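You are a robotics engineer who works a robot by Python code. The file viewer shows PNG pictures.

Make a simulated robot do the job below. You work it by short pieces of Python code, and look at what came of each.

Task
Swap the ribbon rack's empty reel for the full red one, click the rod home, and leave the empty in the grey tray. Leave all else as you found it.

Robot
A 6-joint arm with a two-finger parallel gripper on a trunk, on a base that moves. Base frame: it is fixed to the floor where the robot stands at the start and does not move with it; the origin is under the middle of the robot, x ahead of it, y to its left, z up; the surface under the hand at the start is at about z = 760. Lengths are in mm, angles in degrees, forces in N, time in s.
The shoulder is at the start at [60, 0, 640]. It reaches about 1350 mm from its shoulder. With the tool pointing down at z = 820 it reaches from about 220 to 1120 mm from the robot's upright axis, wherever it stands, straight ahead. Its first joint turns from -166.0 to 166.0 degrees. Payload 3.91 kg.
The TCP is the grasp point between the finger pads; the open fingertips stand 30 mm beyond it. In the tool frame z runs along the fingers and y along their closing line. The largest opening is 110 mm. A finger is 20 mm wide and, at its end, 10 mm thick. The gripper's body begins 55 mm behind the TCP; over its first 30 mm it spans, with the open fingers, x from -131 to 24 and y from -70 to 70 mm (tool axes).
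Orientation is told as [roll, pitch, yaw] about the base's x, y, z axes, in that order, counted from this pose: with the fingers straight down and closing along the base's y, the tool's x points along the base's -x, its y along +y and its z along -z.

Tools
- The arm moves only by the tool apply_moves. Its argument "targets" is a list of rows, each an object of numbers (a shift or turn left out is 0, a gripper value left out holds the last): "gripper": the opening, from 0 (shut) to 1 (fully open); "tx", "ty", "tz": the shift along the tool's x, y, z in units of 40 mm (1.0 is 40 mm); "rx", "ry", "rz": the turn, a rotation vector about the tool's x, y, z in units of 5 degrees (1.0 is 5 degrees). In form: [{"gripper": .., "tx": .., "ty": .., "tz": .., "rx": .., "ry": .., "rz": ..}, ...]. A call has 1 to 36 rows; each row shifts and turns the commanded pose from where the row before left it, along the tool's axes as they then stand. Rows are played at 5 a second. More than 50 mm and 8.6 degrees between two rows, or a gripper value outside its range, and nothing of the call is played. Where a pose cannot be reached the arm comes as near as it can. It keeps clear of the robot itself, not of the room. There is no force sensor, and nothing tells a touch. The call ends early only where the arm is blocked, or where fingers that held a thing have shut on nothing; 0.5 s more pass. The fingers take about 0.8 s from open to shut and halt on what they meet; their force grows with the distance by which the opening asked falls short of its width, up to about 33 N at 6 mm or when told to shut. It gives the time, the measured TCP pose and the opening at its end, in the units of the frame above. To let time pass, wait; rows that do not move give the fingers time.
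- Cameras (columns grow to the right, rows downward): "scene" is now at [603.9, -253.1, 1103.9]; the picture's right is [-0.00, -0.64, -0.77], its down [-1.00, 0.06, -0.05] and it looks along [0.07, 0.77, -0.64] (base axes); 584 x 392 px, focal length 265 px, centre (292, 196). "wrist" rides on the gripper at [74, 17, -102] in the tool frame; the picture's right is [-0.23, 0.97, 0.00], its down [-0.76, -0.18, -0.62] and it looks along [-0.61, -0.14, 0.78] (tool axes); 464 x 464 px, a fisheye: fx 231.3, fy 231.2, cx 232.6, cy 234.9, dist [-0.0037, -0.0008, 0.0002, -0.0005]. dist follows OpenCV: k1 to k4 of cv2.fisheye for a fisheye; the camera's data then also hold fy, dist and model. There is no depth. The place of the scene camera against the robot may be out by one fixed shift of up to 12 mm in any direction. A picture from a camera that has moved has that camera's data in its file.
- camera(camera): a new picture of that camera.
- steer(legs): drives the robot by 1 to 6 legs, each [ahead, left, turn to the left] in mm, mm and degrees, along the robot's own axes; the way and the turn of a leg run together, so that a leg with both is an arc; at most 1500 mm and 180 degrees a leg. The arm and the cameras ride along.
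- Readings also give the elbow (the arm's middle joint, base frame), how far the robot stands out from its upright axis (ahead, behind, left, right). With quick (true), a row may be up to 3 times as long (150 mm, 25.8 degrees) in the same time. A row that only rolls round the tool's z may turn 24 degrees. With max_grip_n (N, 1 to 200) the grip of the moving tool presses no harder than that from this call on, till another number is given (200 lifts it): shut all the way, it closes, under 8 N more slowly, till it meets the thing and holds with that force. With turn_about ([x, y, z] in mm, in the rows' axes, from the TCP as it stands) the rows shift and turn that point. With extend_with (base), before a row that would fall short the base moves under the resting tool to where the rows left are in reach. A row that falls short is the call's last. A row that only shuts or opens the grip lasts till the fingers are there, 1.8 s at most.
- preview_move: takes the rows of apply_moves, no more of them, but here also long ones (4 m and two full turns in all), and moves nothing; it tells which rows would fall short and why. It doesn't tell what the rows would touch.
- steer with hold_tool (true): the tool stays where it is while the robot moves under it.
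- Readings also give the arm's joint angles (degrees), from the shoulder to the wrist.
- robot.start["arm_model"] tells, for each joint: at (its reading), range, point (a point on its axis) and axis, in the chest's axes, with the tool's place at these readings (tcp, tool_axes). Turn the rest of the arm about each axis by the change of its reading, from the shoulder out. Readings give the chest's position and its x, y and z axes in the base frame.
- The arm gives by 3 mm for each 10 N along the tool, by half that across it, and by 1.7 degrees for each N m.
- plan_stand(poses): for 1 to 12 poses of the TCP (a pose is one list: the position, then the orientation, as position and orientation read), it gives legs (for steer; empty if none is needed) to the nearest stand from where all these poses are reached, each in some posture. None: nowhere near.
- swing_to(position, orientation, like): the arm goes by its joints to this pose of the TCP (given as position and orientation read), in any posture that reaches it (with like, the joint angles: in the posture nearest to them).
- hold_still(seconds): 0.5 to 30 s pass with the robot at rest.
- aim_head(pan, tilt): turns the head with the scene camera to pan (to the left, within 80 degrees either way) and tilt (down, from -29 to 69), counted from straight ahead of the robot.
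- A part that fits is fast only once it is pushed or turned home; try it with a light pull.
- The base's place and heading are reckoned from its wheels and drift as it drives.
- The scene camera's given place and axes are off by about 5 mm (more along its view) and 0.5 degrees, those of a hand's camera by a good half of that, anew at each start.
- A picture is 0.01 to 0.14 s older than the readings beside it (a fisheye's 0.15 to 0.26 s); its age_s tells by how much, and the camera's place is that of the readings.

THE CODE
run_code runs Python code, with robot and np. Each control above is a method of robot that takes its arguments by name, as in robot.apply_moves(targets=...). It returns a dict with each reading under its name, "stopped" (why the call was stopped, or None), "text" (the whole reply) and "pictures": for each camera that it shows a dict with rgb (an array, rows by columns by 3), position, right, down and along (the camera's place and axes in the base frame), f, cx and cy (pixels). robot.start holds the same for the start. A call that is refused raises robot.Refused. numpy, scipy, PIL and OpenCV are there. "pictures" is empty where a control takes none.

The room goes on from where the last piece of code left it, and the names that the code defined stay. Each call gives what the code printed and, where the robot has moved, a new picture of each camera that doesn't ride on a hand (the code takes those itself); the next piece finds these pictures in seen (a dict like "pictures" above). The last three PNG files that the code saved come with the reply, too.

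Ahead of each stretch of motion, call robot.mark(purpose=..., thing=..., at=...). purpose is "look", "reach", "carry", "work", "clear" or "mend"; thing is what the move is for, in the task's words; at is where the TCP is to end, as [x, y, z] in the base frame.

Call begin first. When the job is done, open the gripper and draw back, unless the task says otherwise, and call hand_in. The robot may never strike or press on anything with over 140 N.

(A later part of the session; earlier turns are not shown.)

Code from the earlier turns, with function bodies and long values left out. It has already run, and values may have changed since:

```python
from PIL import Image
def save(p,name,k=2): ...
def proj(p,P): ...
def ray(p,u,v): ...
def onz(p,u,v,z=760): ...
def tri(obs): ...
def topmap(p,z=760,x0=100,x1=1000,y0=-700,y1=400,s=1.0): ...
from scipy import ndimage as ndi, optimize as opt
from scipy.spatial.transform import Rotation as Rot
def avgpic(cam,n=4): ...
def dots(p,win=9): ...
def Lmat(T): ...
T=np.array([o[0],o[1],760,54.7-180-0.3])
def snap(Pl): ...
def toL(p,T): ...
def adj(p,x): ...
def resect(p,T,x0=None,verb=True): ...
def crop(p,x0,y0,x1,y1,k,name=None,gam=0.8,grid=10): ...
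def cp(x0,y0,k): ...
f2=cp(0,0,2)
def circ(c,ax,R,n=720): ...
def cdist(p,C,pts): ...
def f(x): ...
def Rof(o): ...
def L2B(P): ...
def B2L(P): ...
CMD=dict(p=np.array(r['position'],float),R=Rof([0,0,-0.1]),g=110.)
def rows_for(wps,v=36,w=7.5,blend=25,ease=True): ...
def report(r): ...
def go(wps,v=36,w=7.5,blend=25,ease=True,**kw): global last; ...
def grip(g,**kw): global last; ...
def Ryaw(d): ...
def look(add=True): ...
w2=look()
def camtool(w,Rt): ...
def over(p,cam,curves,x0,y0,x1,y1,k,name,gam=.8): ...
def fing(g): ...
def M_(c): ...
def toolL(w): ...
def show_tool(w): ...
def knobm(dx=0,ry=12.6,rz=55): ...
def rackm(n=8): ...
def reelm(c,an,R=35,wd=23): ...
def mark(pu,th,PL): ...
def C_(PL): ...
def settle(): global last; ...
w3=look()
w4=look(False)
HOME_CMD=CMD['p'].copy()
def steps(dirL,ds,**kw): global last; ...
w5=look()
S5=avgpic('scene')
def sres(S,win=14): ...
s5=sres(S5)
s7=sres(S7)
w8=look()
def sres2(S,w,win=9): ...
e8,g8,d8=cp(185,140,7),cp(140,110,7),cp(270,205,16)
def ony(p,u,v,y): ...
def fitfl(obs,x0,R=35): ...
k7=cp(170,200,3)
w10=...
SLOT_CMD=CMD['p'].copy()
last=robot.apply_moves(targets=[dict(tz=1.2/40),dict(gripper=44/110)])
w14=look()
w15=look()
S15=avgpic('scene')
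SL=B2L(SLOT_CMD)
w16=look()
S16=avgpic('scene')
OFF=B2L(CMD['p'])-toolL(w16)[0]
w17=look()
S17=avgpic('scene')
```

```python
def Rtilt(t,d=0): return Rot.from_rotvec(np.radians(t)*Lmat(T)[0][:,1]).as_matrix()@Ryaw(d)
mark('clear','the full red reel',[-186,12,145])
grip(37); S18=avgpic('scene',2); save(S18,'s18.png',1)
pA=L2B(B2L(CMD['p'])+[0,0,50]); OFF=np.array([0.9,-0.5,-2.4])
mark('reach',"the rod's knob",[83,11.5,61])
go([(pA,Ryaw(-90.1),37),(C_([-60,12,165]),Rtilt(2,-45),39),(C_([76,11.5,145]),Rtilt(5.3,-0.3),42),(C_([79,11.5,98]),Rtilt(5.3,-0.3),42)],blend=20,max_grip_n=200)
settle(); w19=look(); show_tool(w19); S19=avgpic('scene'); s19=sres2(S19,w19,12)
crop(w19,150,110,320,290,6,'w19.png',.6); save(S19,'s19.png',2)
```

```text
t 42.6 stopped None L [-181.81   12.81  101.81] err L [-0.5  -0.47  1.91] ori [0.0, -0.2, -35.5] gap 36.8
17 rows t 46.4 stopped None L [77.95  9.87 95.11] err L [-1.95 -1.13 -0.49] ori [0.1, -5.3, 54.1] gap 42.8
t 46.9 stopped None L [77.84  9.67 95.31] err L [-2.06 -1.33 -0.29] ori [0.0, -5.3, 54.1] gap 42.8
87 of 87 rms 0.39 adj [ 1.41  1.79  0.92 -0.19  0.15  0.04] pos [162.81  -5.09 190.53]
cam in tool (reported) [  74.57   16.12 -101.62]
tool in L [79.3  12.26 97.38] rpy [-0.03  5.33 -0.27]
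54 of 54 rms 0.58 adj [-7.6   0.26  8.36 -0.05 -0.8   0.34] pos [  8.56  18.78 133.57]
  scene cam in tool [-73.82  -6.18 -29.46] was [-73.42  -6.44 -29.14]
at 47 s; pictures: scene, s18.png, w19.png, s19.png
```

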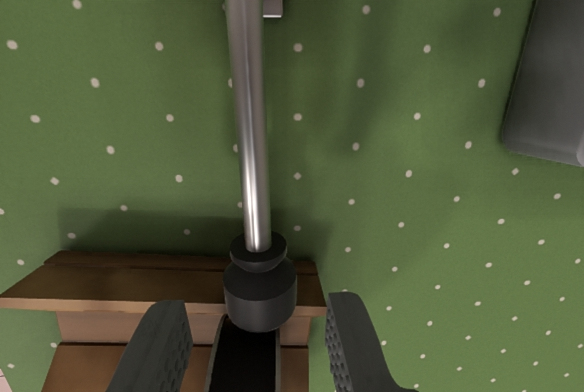

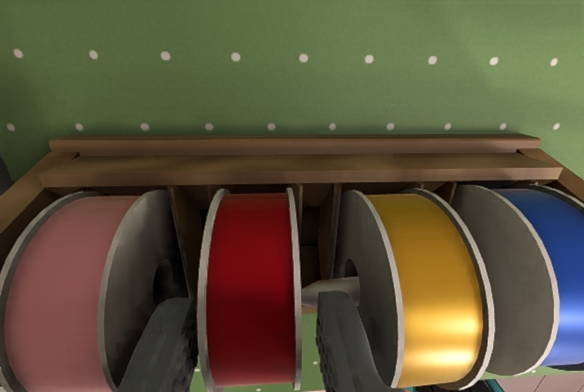

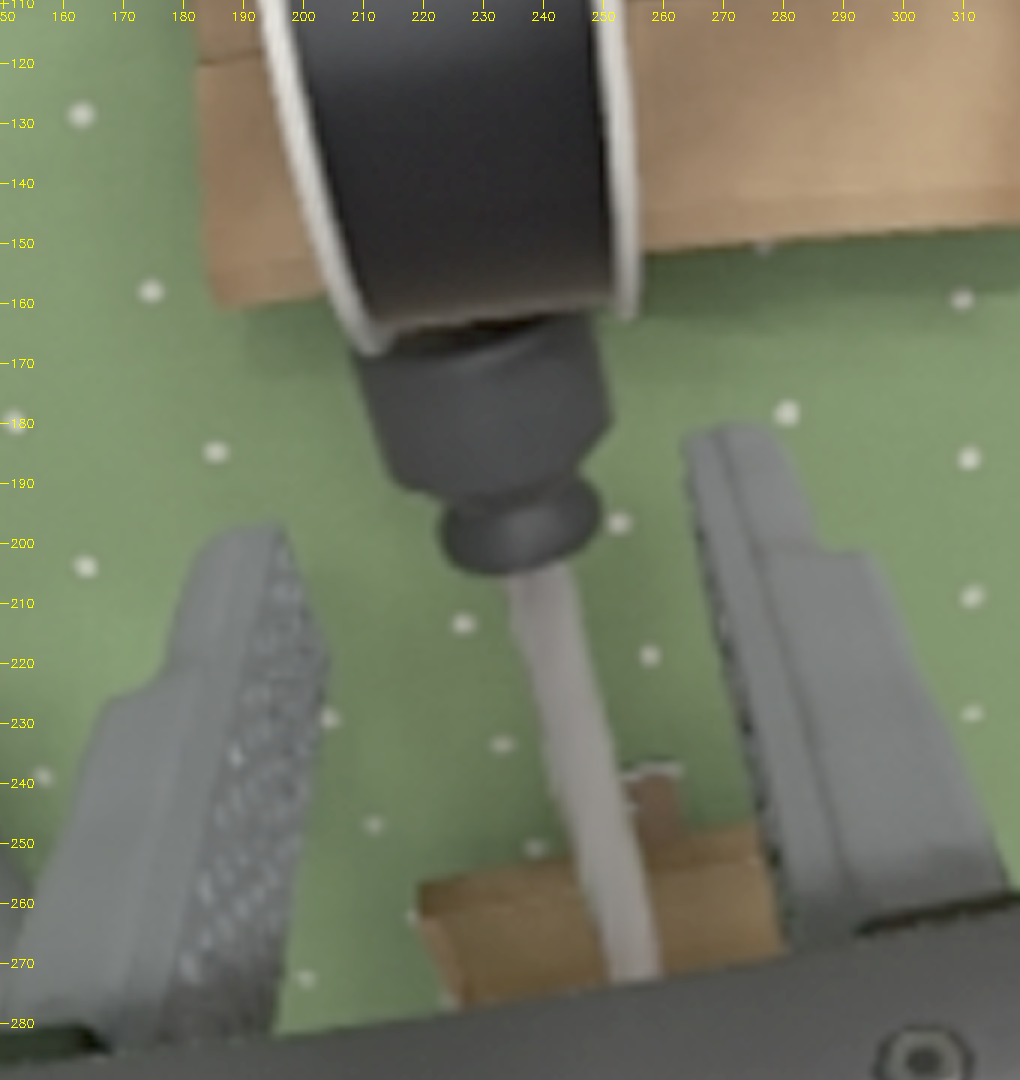

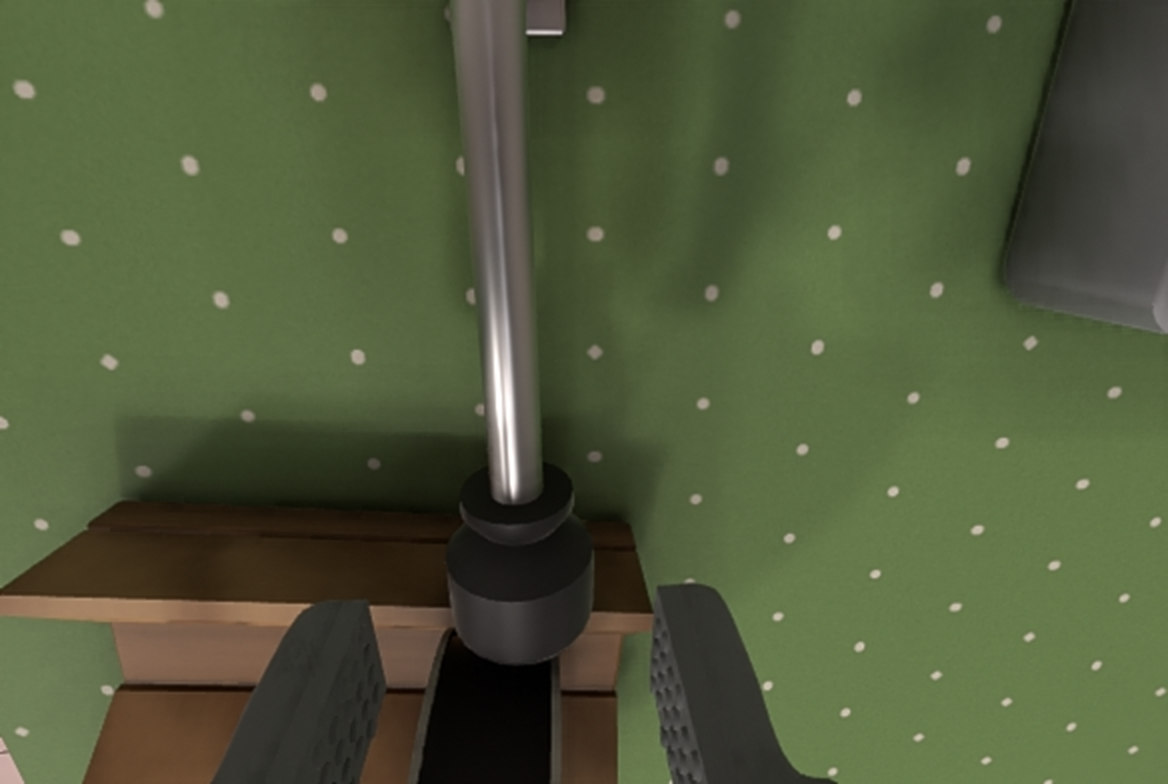

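```python
s15=sres2(S15,w15,12); c19=cp(150,110,6)
print('collar centre',tri([(s19,*f2(517,494)),(s7,*k7(235,207)),(s15,*f2(953,150)),(w19,*c19(521,530))]))
def rod_curves(c,t,yaw=0,Rc=10.,Rk=14.7,l1=18.,l2=35.):
    ax=np.array([np.cos(np.radians(t)),np.radians(yaw),-np.sin(np.radians(t))]); c=np.array(c,float)
    return [circ(c,ax,Rc),circ(c+ax*l1,ax,Rk),circ(c+ax*l2,ax,Rk)],ax
def cd(p,C,pts):
    uv=proj(p,C); return [np.sqrt(((uv-np.array(q))**2).sum(1).min()+.02) for q in pts]
def rodline(p,c,ax,pts,Rr):
    out=[]
    for q in pts:
        d=ray(p,*q); n=np.cross(d,ax); n/=np.linalg.norm(n); out.append((abs((p['position']-c)@n)-Rr)*3)
    return out
k7b=lambda X,Y:k7(X-1080,Y)
D19=dict(c=[f2(*q) for q in[(461,496),(480,518),(517,525),(555,515),(574,492),(550,466)]],k1=[f2(*q) for q in[(447,562),(475,592),(520,600),(565,589),(594,556)]],k2=[f2(*q) for q in[(475,650),(520,664),(565,649)]],rod=[f2(*q) for q in[(453,20),(526,20),(472,250),(534,250),(490,470),(542,470)]])
D7=dict(c=[k7b(*q) for q in[(1199,225),(1240,282),(1312,299),(1385,277),(1428,212),(1385,148)]],k1=[k7b(*q) for q in[(1177,345),(1230,420),(1320,444),(1410,413),(1466,322)]],k2=[k7b(*q) for q in[(1240,515),(1318,539),(1400,511)]],rod=[k7b(*q) for q in[(1242,60),(1365,60),(1258,180),(1366,180)]]+[(196.5,5),(252.5,5)])
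D15=dict(c=[f2(*q) for q in[(873,155),(1035,147)]],k1=[f2(*q) for q in[(833,245),(880,258),(940,263),(1000,256),(1037,243)]],k2=[f2(*q) for q in[(870,349),(930,360),(985,349)]],rod=[f2(*q) for q in[(943,5),(1024,5),(919,135),(992,135)]])
D5=dict(c=[k7(*q) for q in[(114,322),(160,382),(240,401),(325,378),(380,290),(335,213)]],k1=[k7(*q) for q in[(90,440),(120,540),(200,574),(380,536),(421,425)]],k2=[],rod=[k7(*q) for q in[(167,60),(305,60),(188,260),(311,260)]]+[(202,5),(262.5,5)])
def res_view(p,D,c,t,yaw,sh):
    cs,ax=rod_curves(c,t,yaw,*sh[:4]); return cdist(p,cs[0],[np.array(q) for q in D['c']])+cdist(p,cs[1],[np.array(q) for q in D['k1']])+cdist(p,cs[2],[np.array(q) for q in D['k2']])+rodline(p,np.array(c),ax,D['rod'],sh[4])
def g(x):
    r=[]
    for p,D in[(s19,D19),(s7,D7),(s15,D15)]: r+=res_view(p,D,x[:3],x[3],x[4],x[5:10])
    return r+res_view(s5,D5,x[10:13],x[13],x[14],x[5:10])
so=opt.least_squares(g,[61,11.3,41.7,5.3,.1,10,14.7,18,35,5,58,12.5,54,.1,.1],diff_step=1e-3,loss='soft_l1'); SH=so.x[5:10]
print('sagged',so.x[:5],'shape',SH,'held',so.x[10:],np.std(so.fun))
print('holder wall top edge',[onz(s19,*f2(*q),34) for q in[(5,597),(440,608),(652,613)]],[onz(s15,*f2(*q),34) for q in[(326,354),(1033,336)]])
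over(w19,w19,rod_curves(so.x[:3],so.x[3],so.x[4],*SH[:4])[0],180,140,300,240,8,'w19.png',.6)
over(w5,w5,rod_curves(so.x[10:13],so.x[13],so.x[14],*SH[:4])[0],180,170,300,270,8,'w5o.png',.6)
```

```text
27 of 27 rms 0.44 adj [-7.79  1.19  7.65 -0.34 -0.84  0.43] pos [ 53.88 -52.62 130.96]
  scene cam in tool [-73.57  -6.37 -29.21] was [-73.42  -6.44 -29.14]
collar centre (array([61.25, 11.62, 42.12]), [0.4, 0.5, 0.3, 0.2])
sagged [61.03 11.63 41.62  4.59 -0.03] shape [10.83 14.78 13.98 29.85  4.88] held [59.97 12.95 52.14 -1.13  0.28] 0.8726840876470106
holder wall top edge [array([ 86.39, -98.1 ,  34.  ]), array([95.1 , -8.01, 34.  ]), array([99.73, 40.98, 34.  ])] [array([ 85.13, -98.27,  34.  ]), array([99.17, 42.1 , 34.  ])]
at 47 s; pictures: w19.png, w5o.png
```

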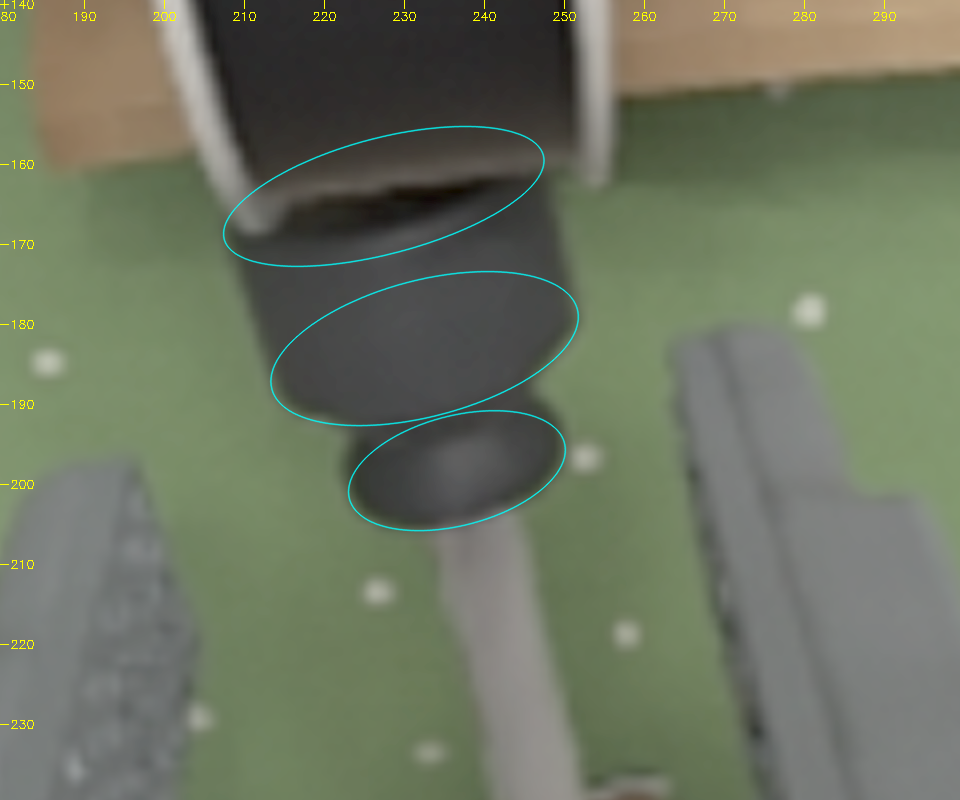

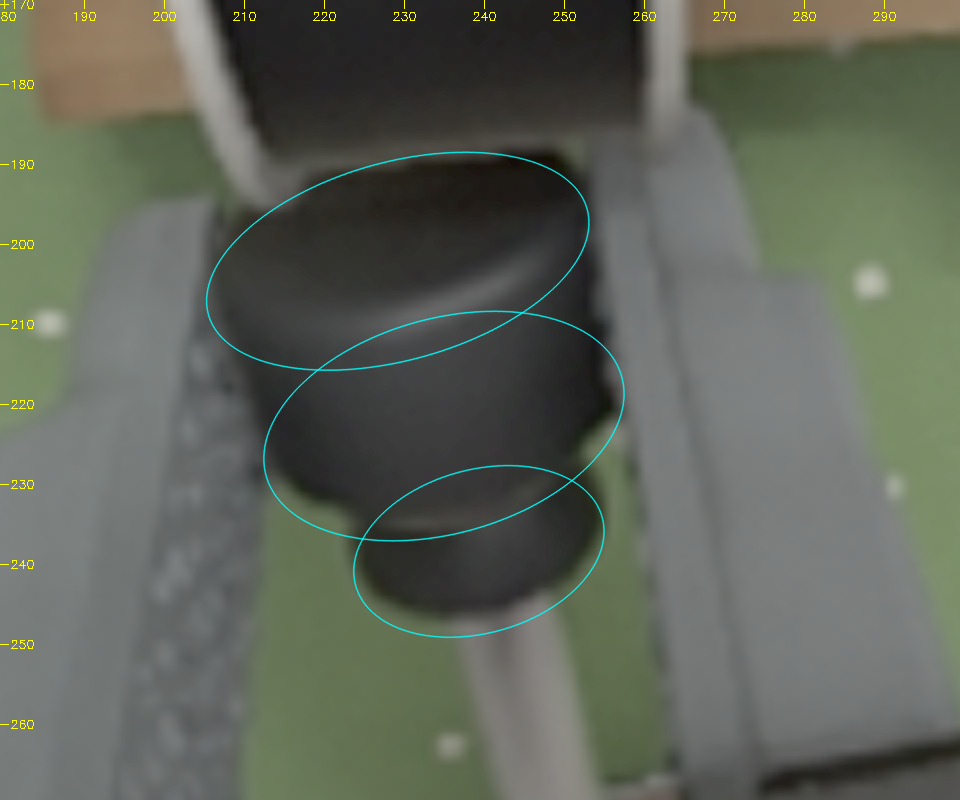

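```python
def onx(p,u,v,x):
    r=ray(p,u,v); return p['position']+r*(x-p['position'][0])/r[0]
h10=cp(120,110,5)
print('far hole',[ony(w,*q,11.2) for w,q in[(w8,g8(1255,323)),(w10,h10(1082,314)),(w16,h10(955,173)),(w17,h10(1079,302))]])
OFF=B2L(CMD['p'])-toolL(w19)[0]; print(OFF)
mark('reach',"the rod's knob",[82.5,11.7,60])
go([(C_([82.3,11.7,60]),Rtilt(5.2,-0.1),39)],v=16)
grip(0); w20=look(); p20=show_tool(w20); S20=avgpic('scene'); save(S20,'s20.png',1)
if 27<last['finger_gap']<30:
    piv=C_([-50,11.7,52]); Rl=Rot.from_rotvec(np.radians(-5.2)*Lmat(T)[0][:,1]).as_matrix()
    pL=piv+Rl@(CMD['p']-piv)+[0,0,0.5]
    mark('work','the rod',B2L(pL)-OFF)
    go([(pL,Rl@CMD['R'],0)],v=7,w=3)
    settle(); w21=look(); show_tool(w21); S21=avgpic('scene'); s21=sres2(S21,w21,14)
    save(np.hstack([crop(S,170,0,350,392,3) for S in(S5,S21)]),'k.png',1); over(w21,w21,rod_curves([61.5,11.7,52.5],0,0,*SH[:4])[0],180,170,300,270,8,'w21.png',.6)
```

```text
far hole [array([-264.41,   11.2 ,   53.08]), array([-264.09,   11.2 ,   55.07]), array([-264.52,   11.2 ,   51.74]), array([-264.1 ,   11.2 ,   53.57])]
[ 0.6  -1.26 -1.78]
5 rows t 48.5 stopped None L [81.13  9.2  59.31] err L [-1.77 -1.24  1.1 ] ori [0.2, -5.4, 54.0] gap 39.6
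t 49.0 stopped None L [81.09  8.92 59.11] err L [-1.82 -1.52  0.9 ] ori [0.1, -5.3, 54.2] gap 28.4
62 of 62 rms 0.4 adj [ 0.46  0.74  0.66 -0.05  0.02  0.3 ] pos [165.48  -6.75 153.28]
cam in tool (reported) [  75.     16.29 -100.83]
tool in L [82.01 10.43 60.06] rpy [0.16 5.24 0.08]
4 rows t 50.2 stopped None L [79.03  9.04 69.81] err L [-2.6  -1.39 -0.86] ori [0.1, 0.2, 54.4] gap 28.4
t 50.7 stopped None L [78.96  8.63 69.81] err L [-2.67 -1.81 -0.86] ori [0.1, 0.2, 54.4] gap 28.4
75 of 75 rms 0.41 adj [ 0.65  1.71  1.29 -0.21  0.11  0.12] pos [153.93  -6.19 173.6 ]
cam in tool (reported) [  74.67   16.71 -102.21]
tool in L [79.75 10.66 72.78] rpy [ 0.02 -0.25  0.15]
39 of 39 rms 0.44 adj [-7.92  0.27  7.51 -0.08 -0.86  0.32] pos [  6.62  16.76 102.02]
  scene cam in tool [-72.99  -6.31 -29.57] was [-73.42  -6.44 -29.14]
at 51 s; pictures: scene, s20.png, k.png, w21.png
```

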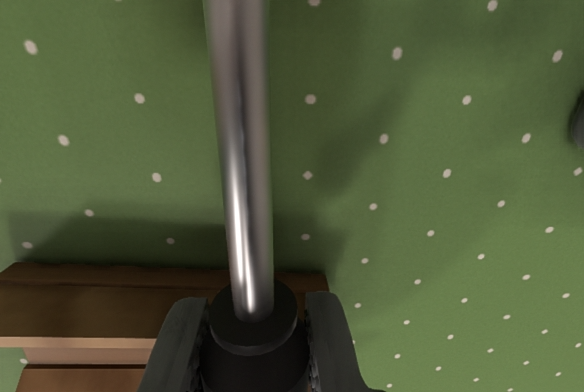

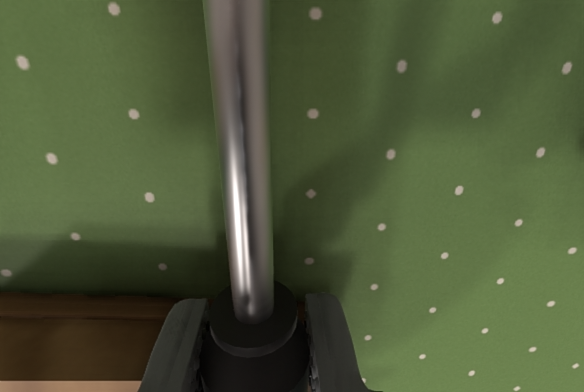

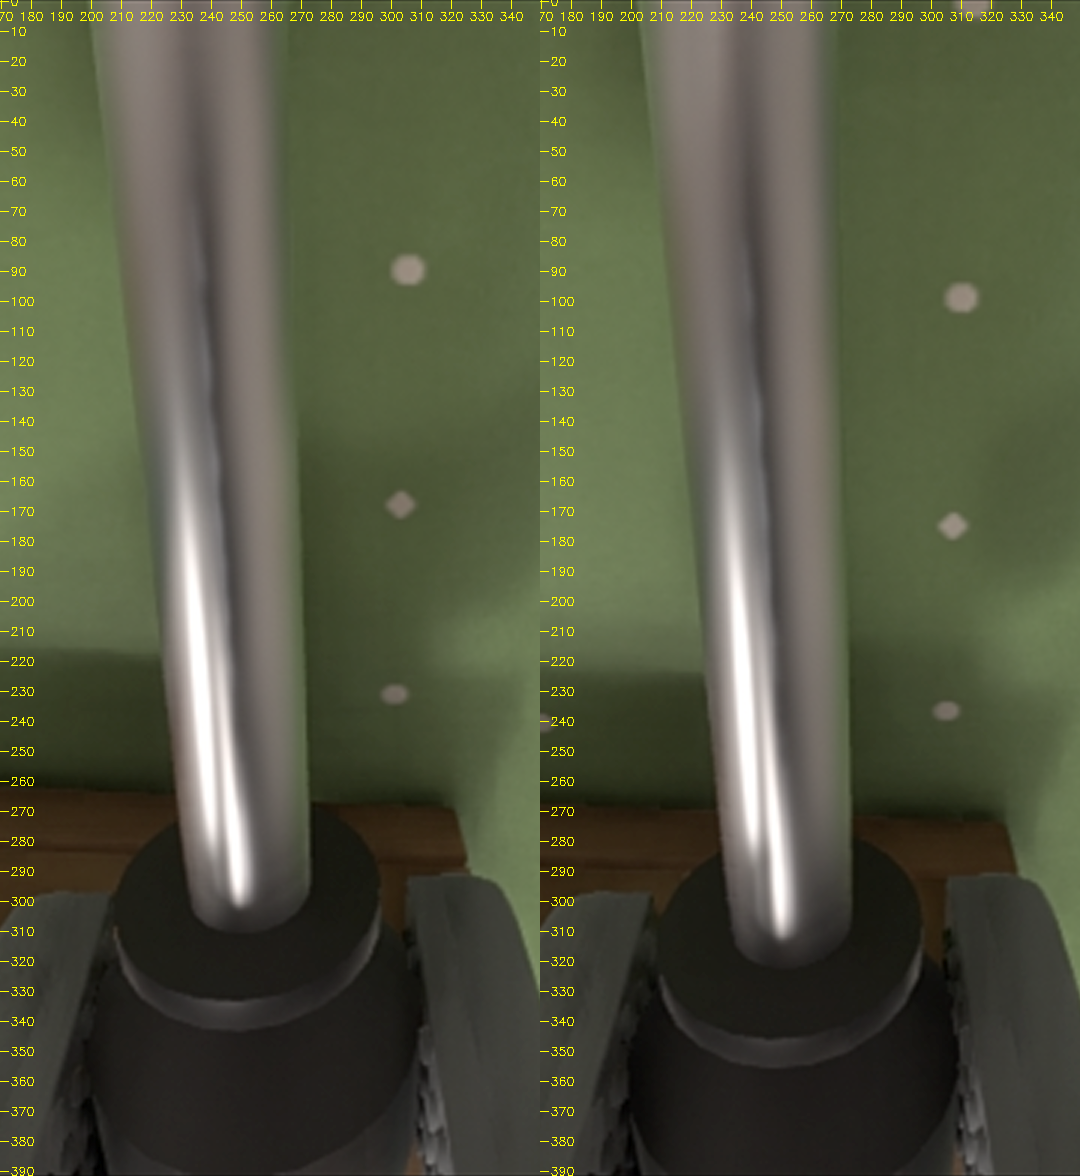

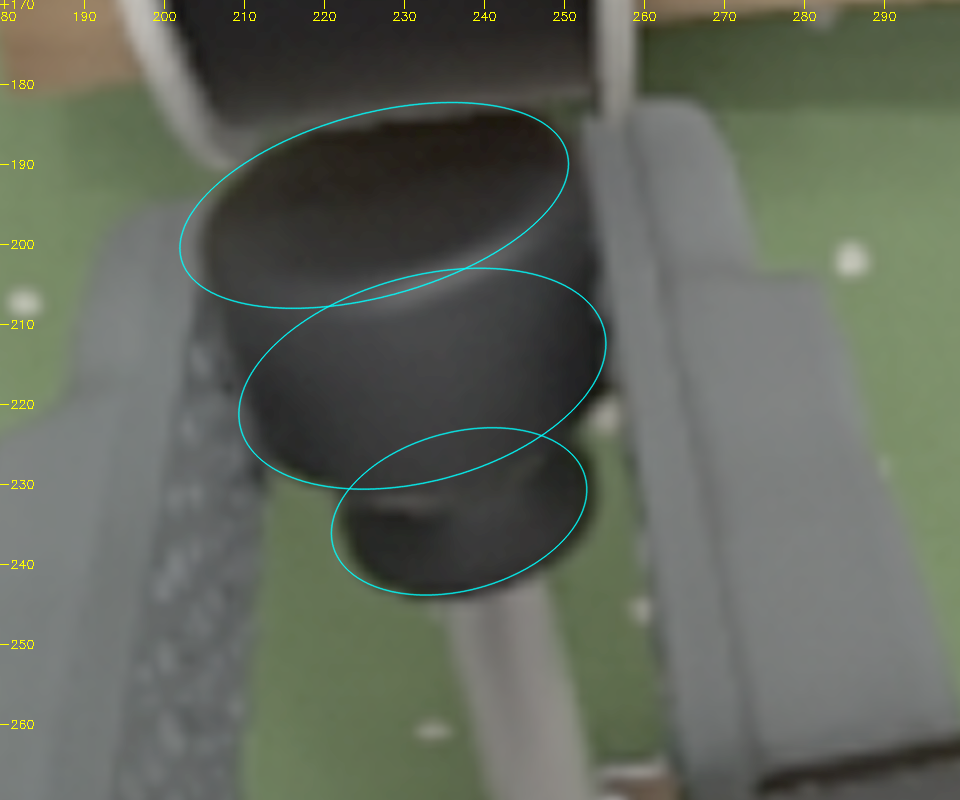

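```python
print(B2L(HOME_CMD),B2L(CMD['p']))
def path(Ps):
    global last
    rows=[]; p=CMD['p']
    for q in Ps:
        q=L2B(q); t=CMD['R'].T@(q-p)/40; rows.append(dict(tx=float(t[0]),ty=float(t[1]),tz=float(t[2]))); p=q
    last=robot.apply_moves(targets=rows); CMD['p']=p; report(last)
c0=B2L(CMD['p']); xs=c0[0]-np.cumsum([2,3,4,6,8,9,9,8,8,8,7,5,3])
mark('work','the rod',[-26,11.7,72.6])
path([[x,np.interp(x,[0,c0[0]-5,c0[0]],[12.1,11.3,c0[1]]),c0[2]] for x in xs])
settle(); w22=look(); show_tool(w22); S22=avgpic('scene')
save(np.hstack([crop(w,180,170,300,290,6,gam=.6) for w in(w21,w22)]),'k.png',1)
```

```text
[-20.36  12.31  71.33] [81.63 10.44 70.67]
t 53.7 stopped None L [ 0.22 10.55 71.51] err L [-1.41 -1.53  0.84] ori [0.1, 0.2, 54.4] gap 28.4
t 54.2 stopped None L [ 0.22 10.55 71.61] err L [-1.41 -1.53  0.94] ori [0.1, 0.2, 54.4] gap 28.4
73 of 73 rms 0.3 adj [-0.68 -0.37 -0.11 -0.14  0.16  0.05] pos [ 74.59  -4.97 173.7 ]
cam in tool (reported) [  75.4    15.32 -101.91]
tool in L [ 0.25 12.12 73.03] rpy [ 0.11 -0.15  0.08]
at 54 s; pictures: scene, k.png
```

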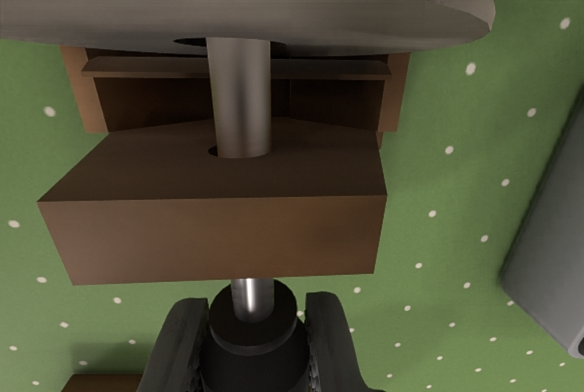

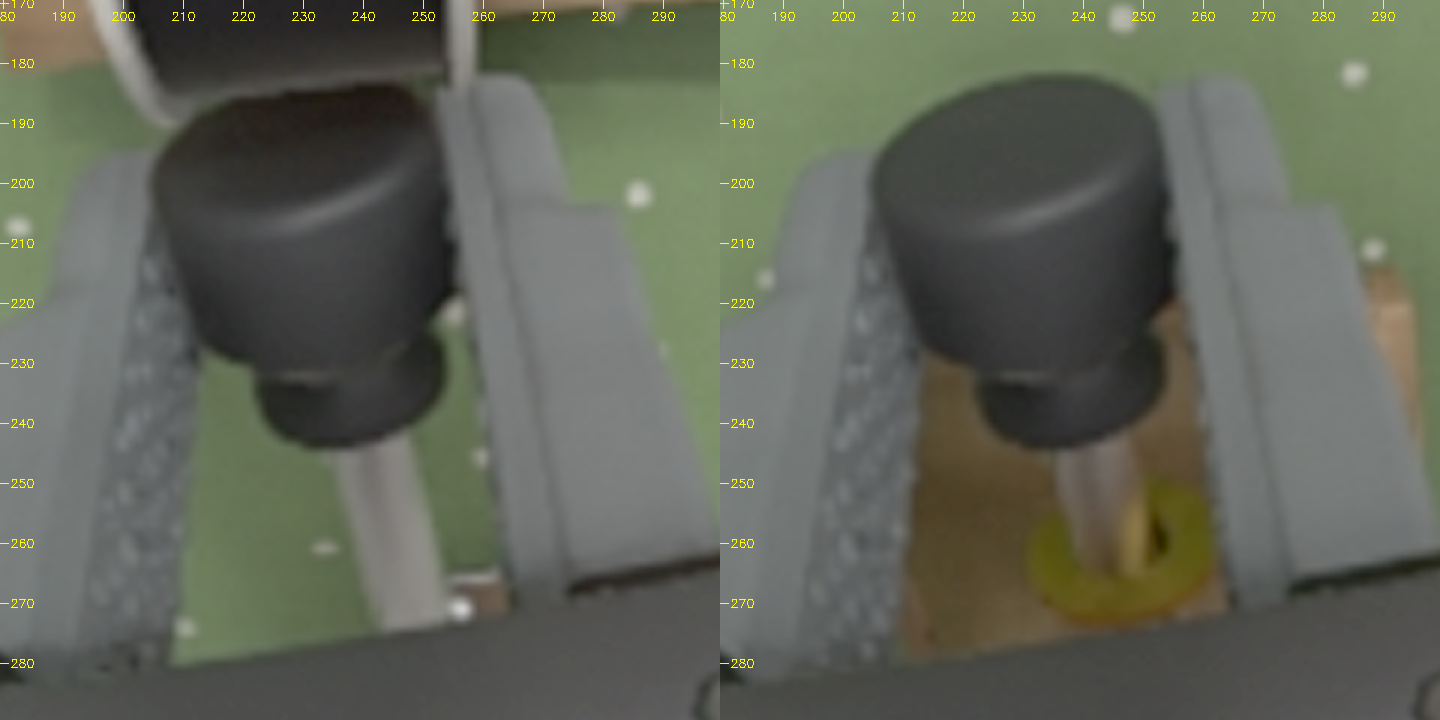

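```python
c0=B2L(CMD['p']); xs=c0[0]-np.cumsum([3,4,4,4,4,3.5,3,2.5,1.6,0])
mark('work','the rod',[-26,11.5,72.6])
path([[x,11.5,70.5] for x in xs])
settle(); w23=look(False); show_tool(w23); S23=avgpic('scene')
save(np.hstack([crop(w,190,170,290,290,6,gam=.6) for w in(w4,w22,w23)]),'k.png',1)
```

```text
t 56.2 stopped None L [-25.73  10.05  71.51] err L [ 2.23 -1.45  1.01] ori [0.1, 0.3, 54.6] gap 28.4
t 56.7 stopped None L [-25.79  10.13  71.51] err L [ 2.17 -1.37  1.01] ori [0.1, 0.5, 54.7] gap 28.3
71 of 71 rms 0.3 adj [ 0.34 -0.02  0.52 -0.12  0.11  0.  ] pos [ 48.25  -5.38 173.23]
cam in tool (reported) [  74.49   16.06 -100.53]
tool in L [-25.83  11.56  72.35] rpy [ 0.12 -0.32  0.21]
at 57 s; pictures: scene, k.png
```

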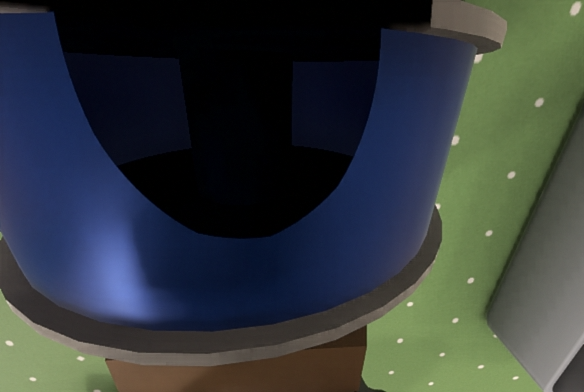

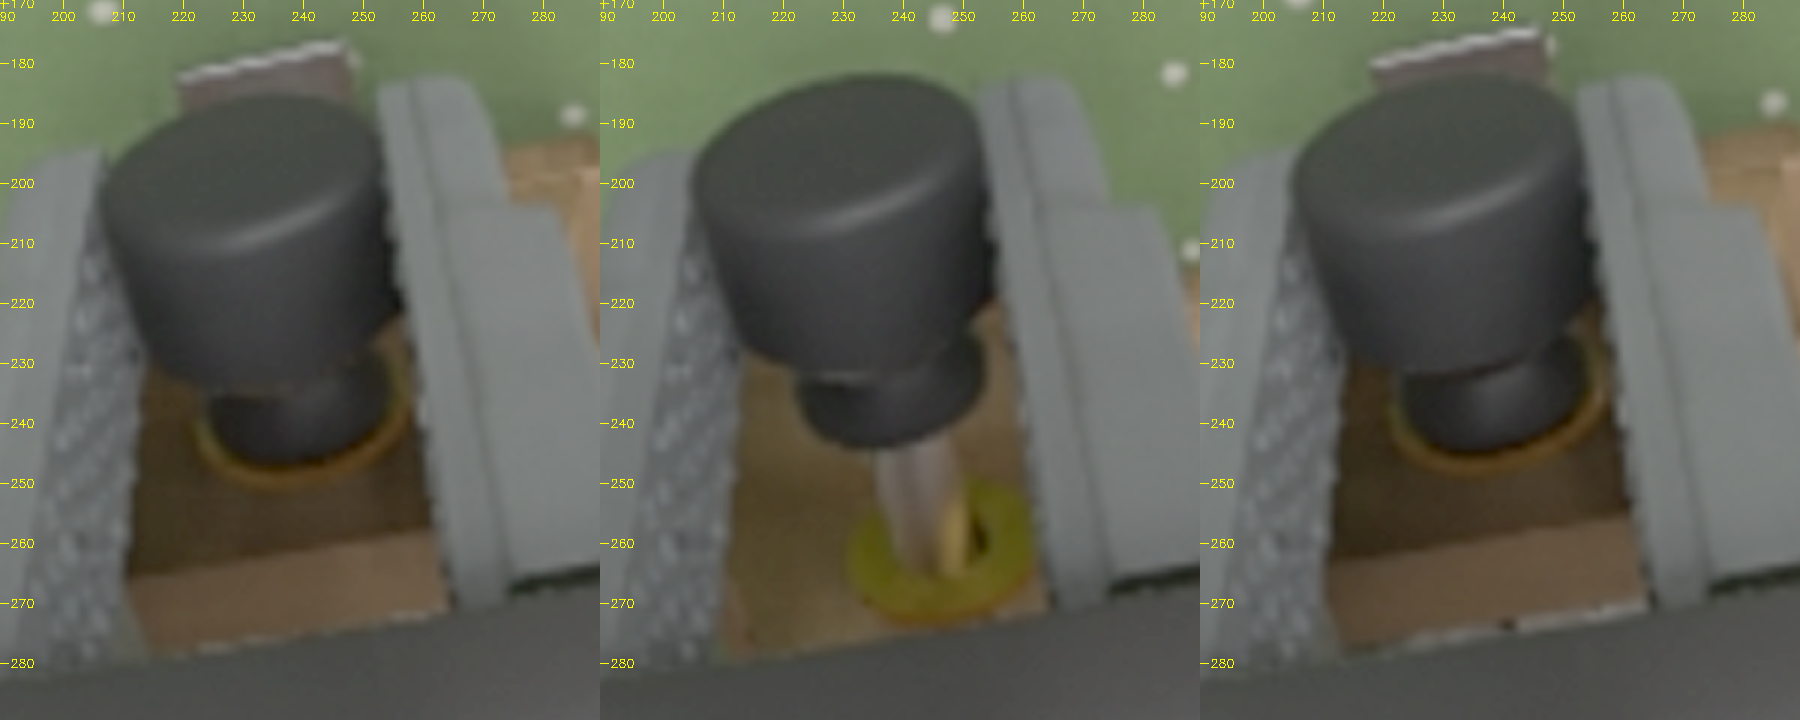

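```python
mark('work','the rod',[-25,11.5,72.6])
path([[x,11.5,70.5] for x in(-26,-24.4,-23.4)])
settle(); w24=look(False); show_tool(w24); S24=avgpic('scene')
save(np.hstack([crop(w,205,205,275,280,8,gam=.6) for w in(w4,w23,w24)]),'k.png',1)
```

```text
t 57.5 stopped None L [-25.79  10.13  71.51] err L [-2.39 -1.37  1.01] ori [0.1, 0.5, 54.7] gap 28.3
t 58.0 stopped None L [-25.79  10.13  71.51] err L [-2.39 -1.37  1.01] ori [0.1, 0.5, 54.7] gap 28.6
71 of 71 rms 0.3 adj [ 0.21  0.04  0.51 -0.13  0.05  0.  ] pos [ 48.25  -5.35 173.23]
cam in tool (reported) [  74.63   16.08 -100.52]
tool in L [-25.83  11.57  72.35] rpy [ 0.1  -0.31  0.21]
at 58 s; pictures: scene, k.png
```

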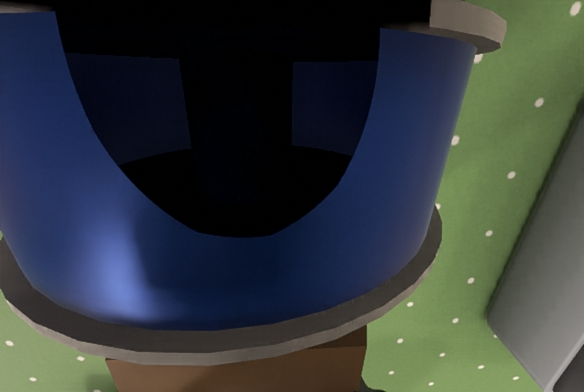

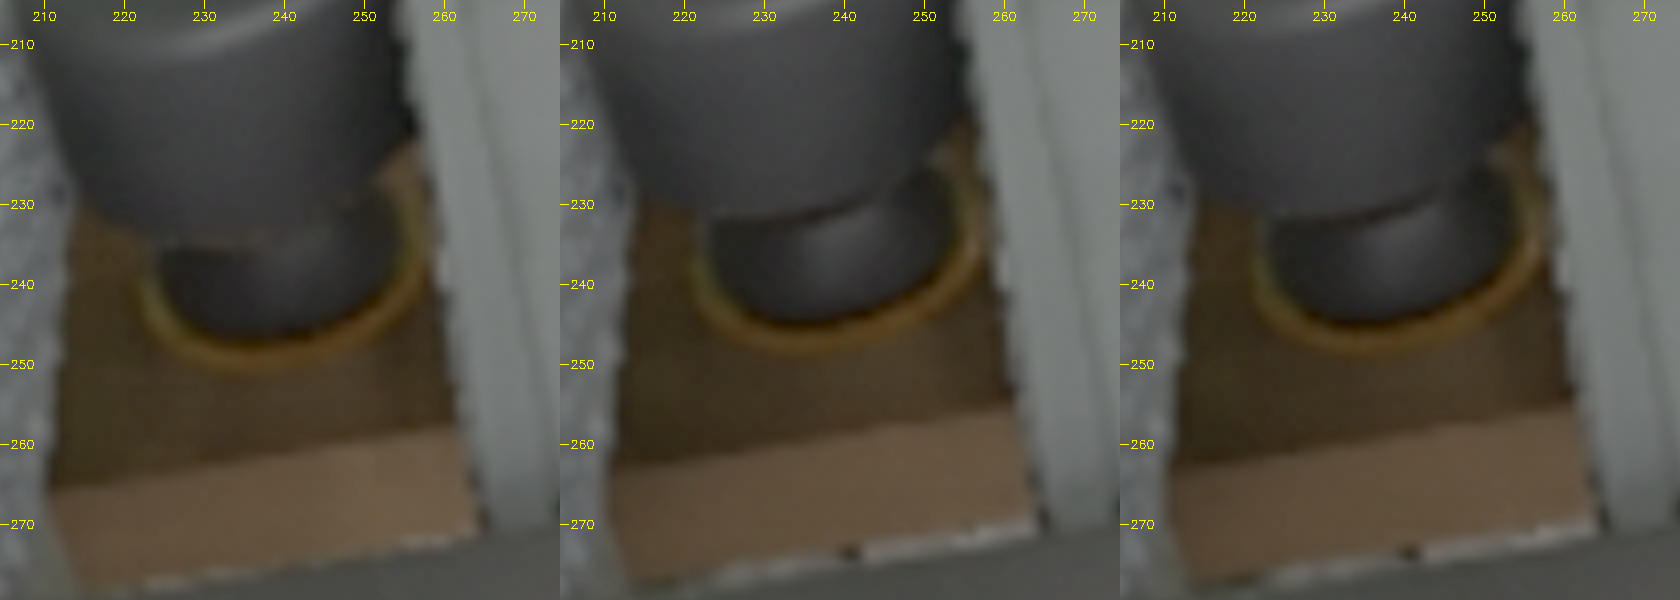

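```python
mark('clear',"the rod's knob",[-24,12,250])
grip(48); w25=look(False)
c0=B2L(CMD['p'])
go([(L2B(c0+[0,0,180]),CMD['R'],100)])
mark('look','ribbon rack and grey tray',[-24,12,250])
last=robot.aim_head(pan=-10,tilt=-8); report(last)
S26=avgpic('scene'); w26=look(False)
save(S26,'s26.png',3); save(w26,'w26.png',3)
save(np.hstack([crop(w,190,170,290,290,6,gam=.6) for w in(w3,w25)]),'k.png',1)
```

```text
t 58.6 stopped None L [-23.91   9.39  71.51] err L [-0.51 -2.11  1.01] ori [0.2, -0.2, 53.9] gap 48.4
70 of 70 rms 0.3 adj [ 0.5   1.19  0.39 -0.02  0.04  0.16] pos [ 50.12  -5.9  173.7 ]
cam in tool (reported) [  73.32   16.19 -102.  ]
7 rows t 60.6 stopped None L [-25.86  12.29 251.31] err L [-2.46  0.79  0.81] ori [-0.3, -0.1, 54.3] gap 100.7
t 61.9 stopped None L [-25.78  12.35 251.31] err L [-2.38  0.85  0.81] ori [-0.3, -0.1, 54.3] gap 100.7
125 of 131 rms 0.29 adj [ 2.04  0.94  1.61 -0.14  0.1   0.05] pos [ 49.88  -6.57 354.22]
cam in tool (reported) [  73.48   19.2  -101.53]
at 62 s; pictures: scene, s26.png, w26.png, k.png
```

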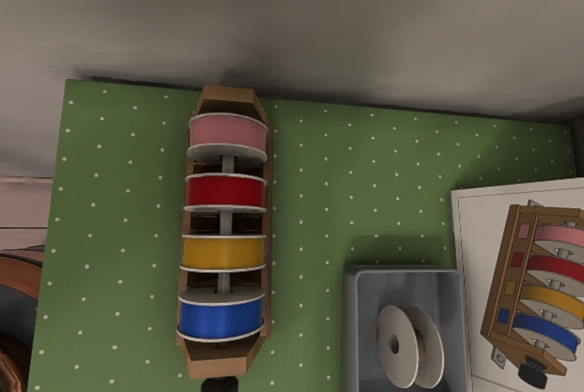

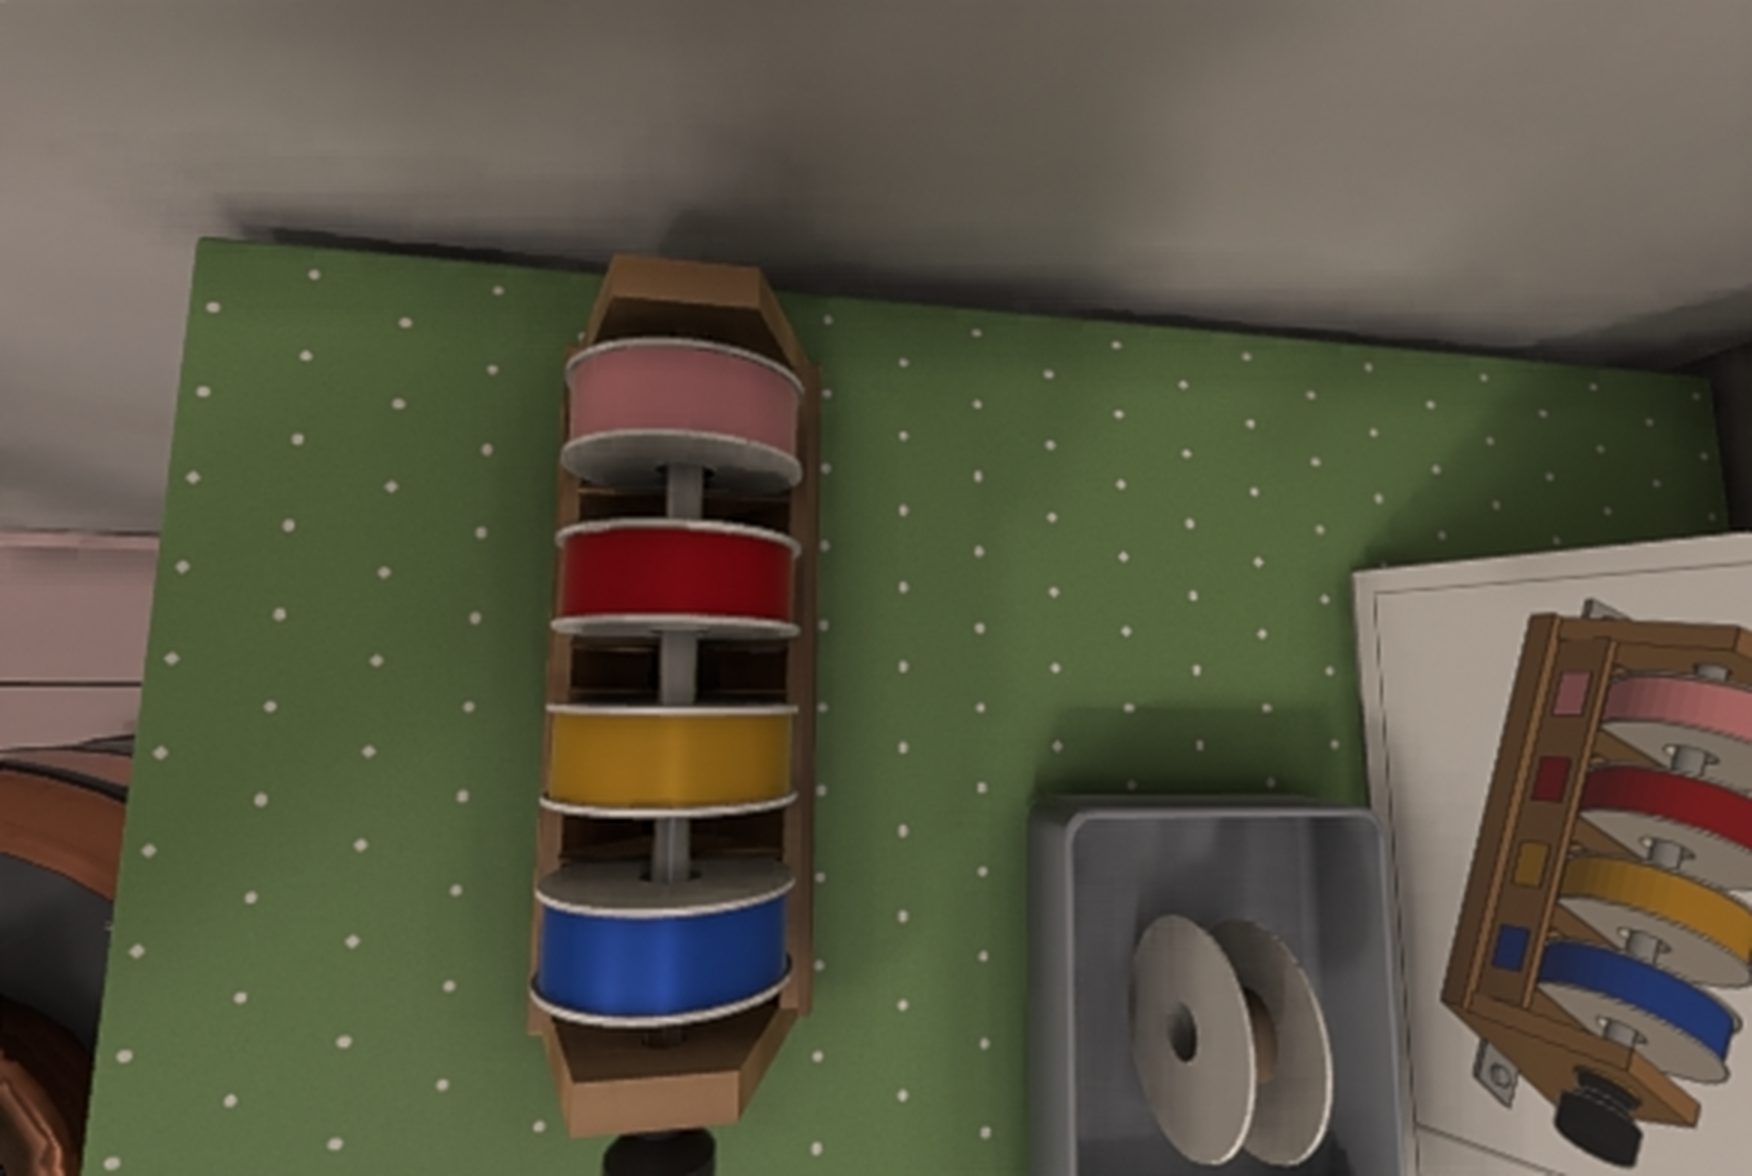

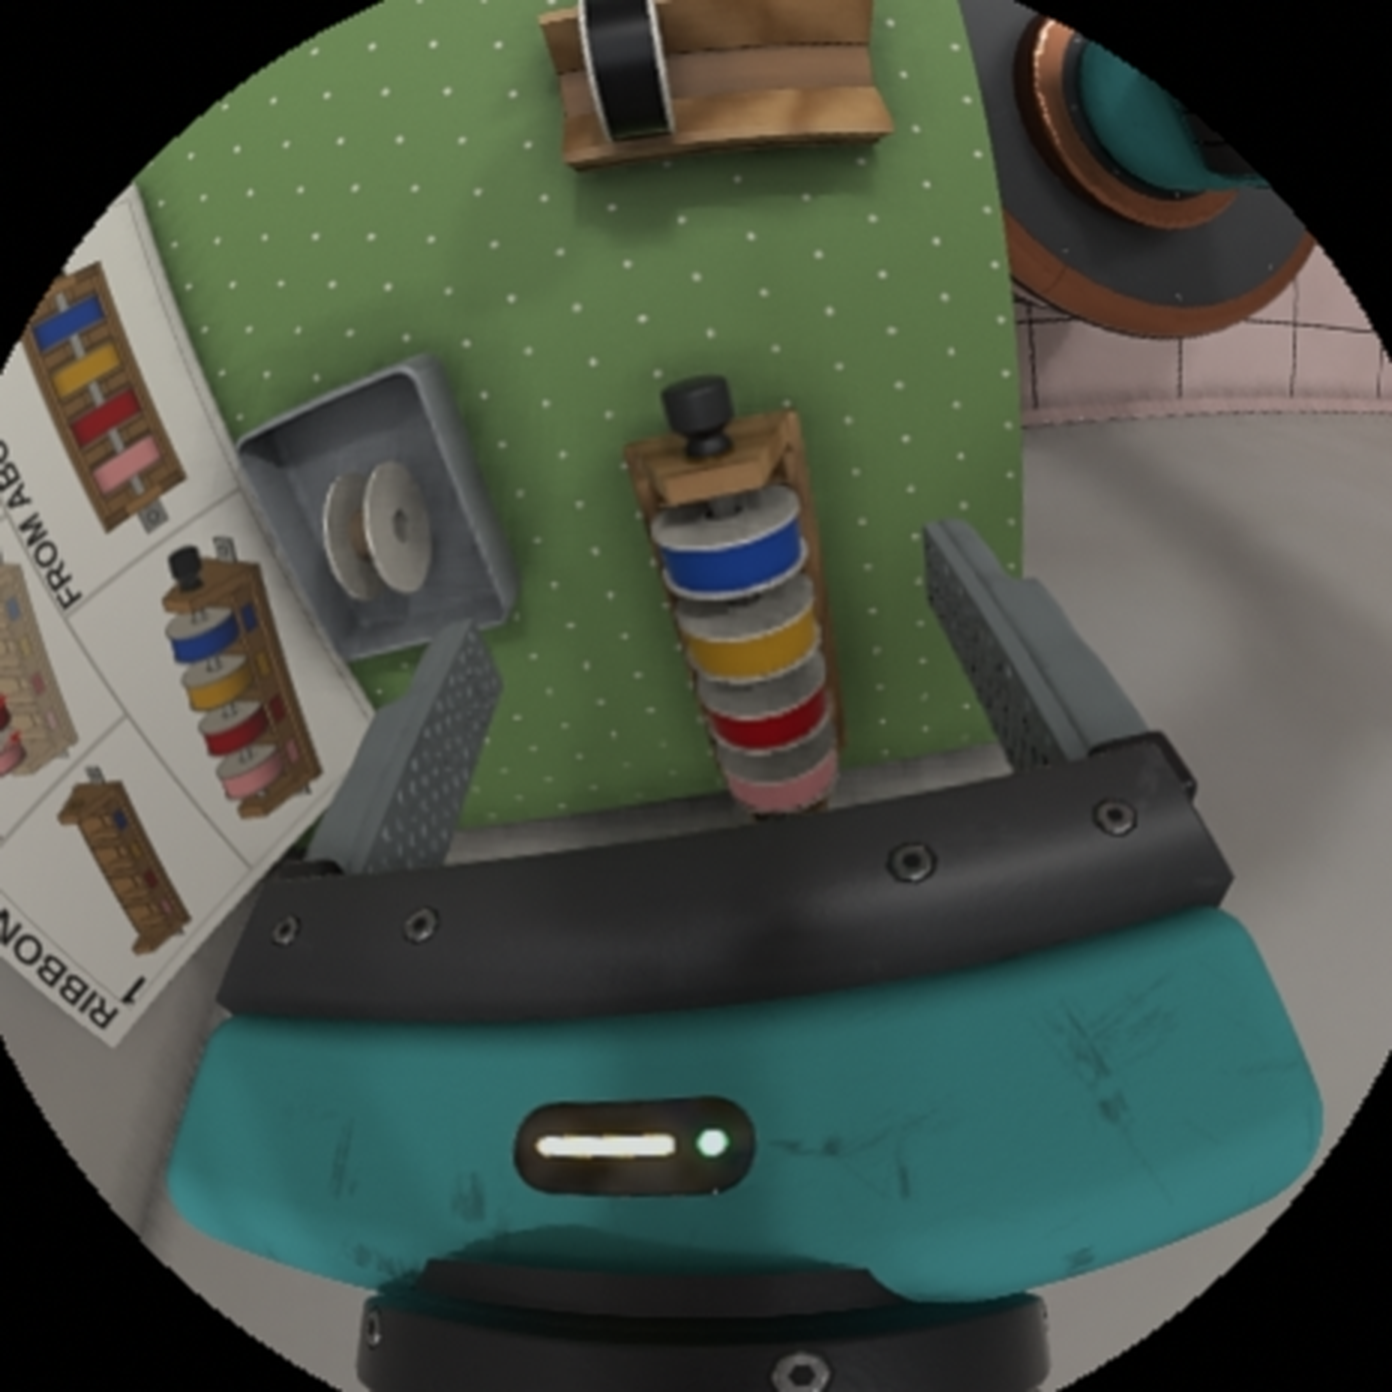

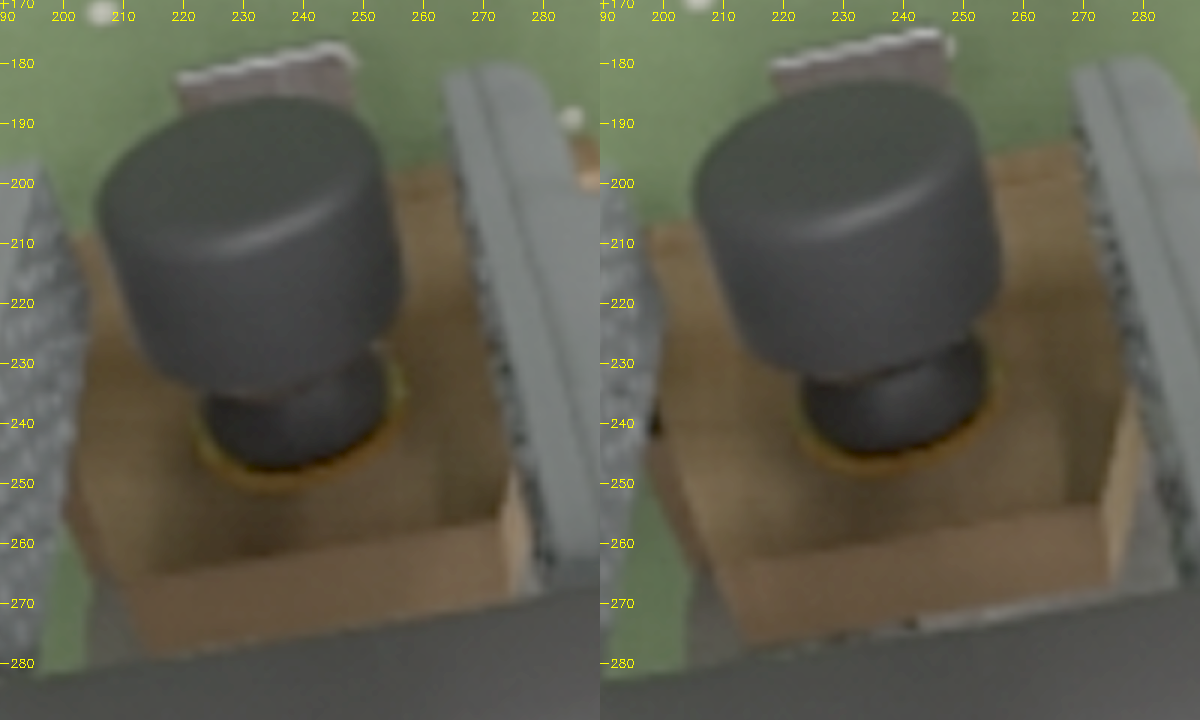

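```python
cs=rod_curves([-46,11.6,53],0,0,*SH[:4])[0]
over(w2,w2,cs,195,135,275,225,7,'a.png',.6); over(w26,w26,cs,208,115,264,178,10,'b.png',.6)
over(w26,w26,reelm([133,2.5,53],84,35,24.5),170,0,250,70,9,'c.png')
save(np.hstack([np.array(Image.open(n)) for n in('a.png','b.png','c.png')]),'k.png',1)
import os
for n in('a.png','b.png','c.png'): os.remove(n)
```

```text
at 62 s; pictures: k.png
```

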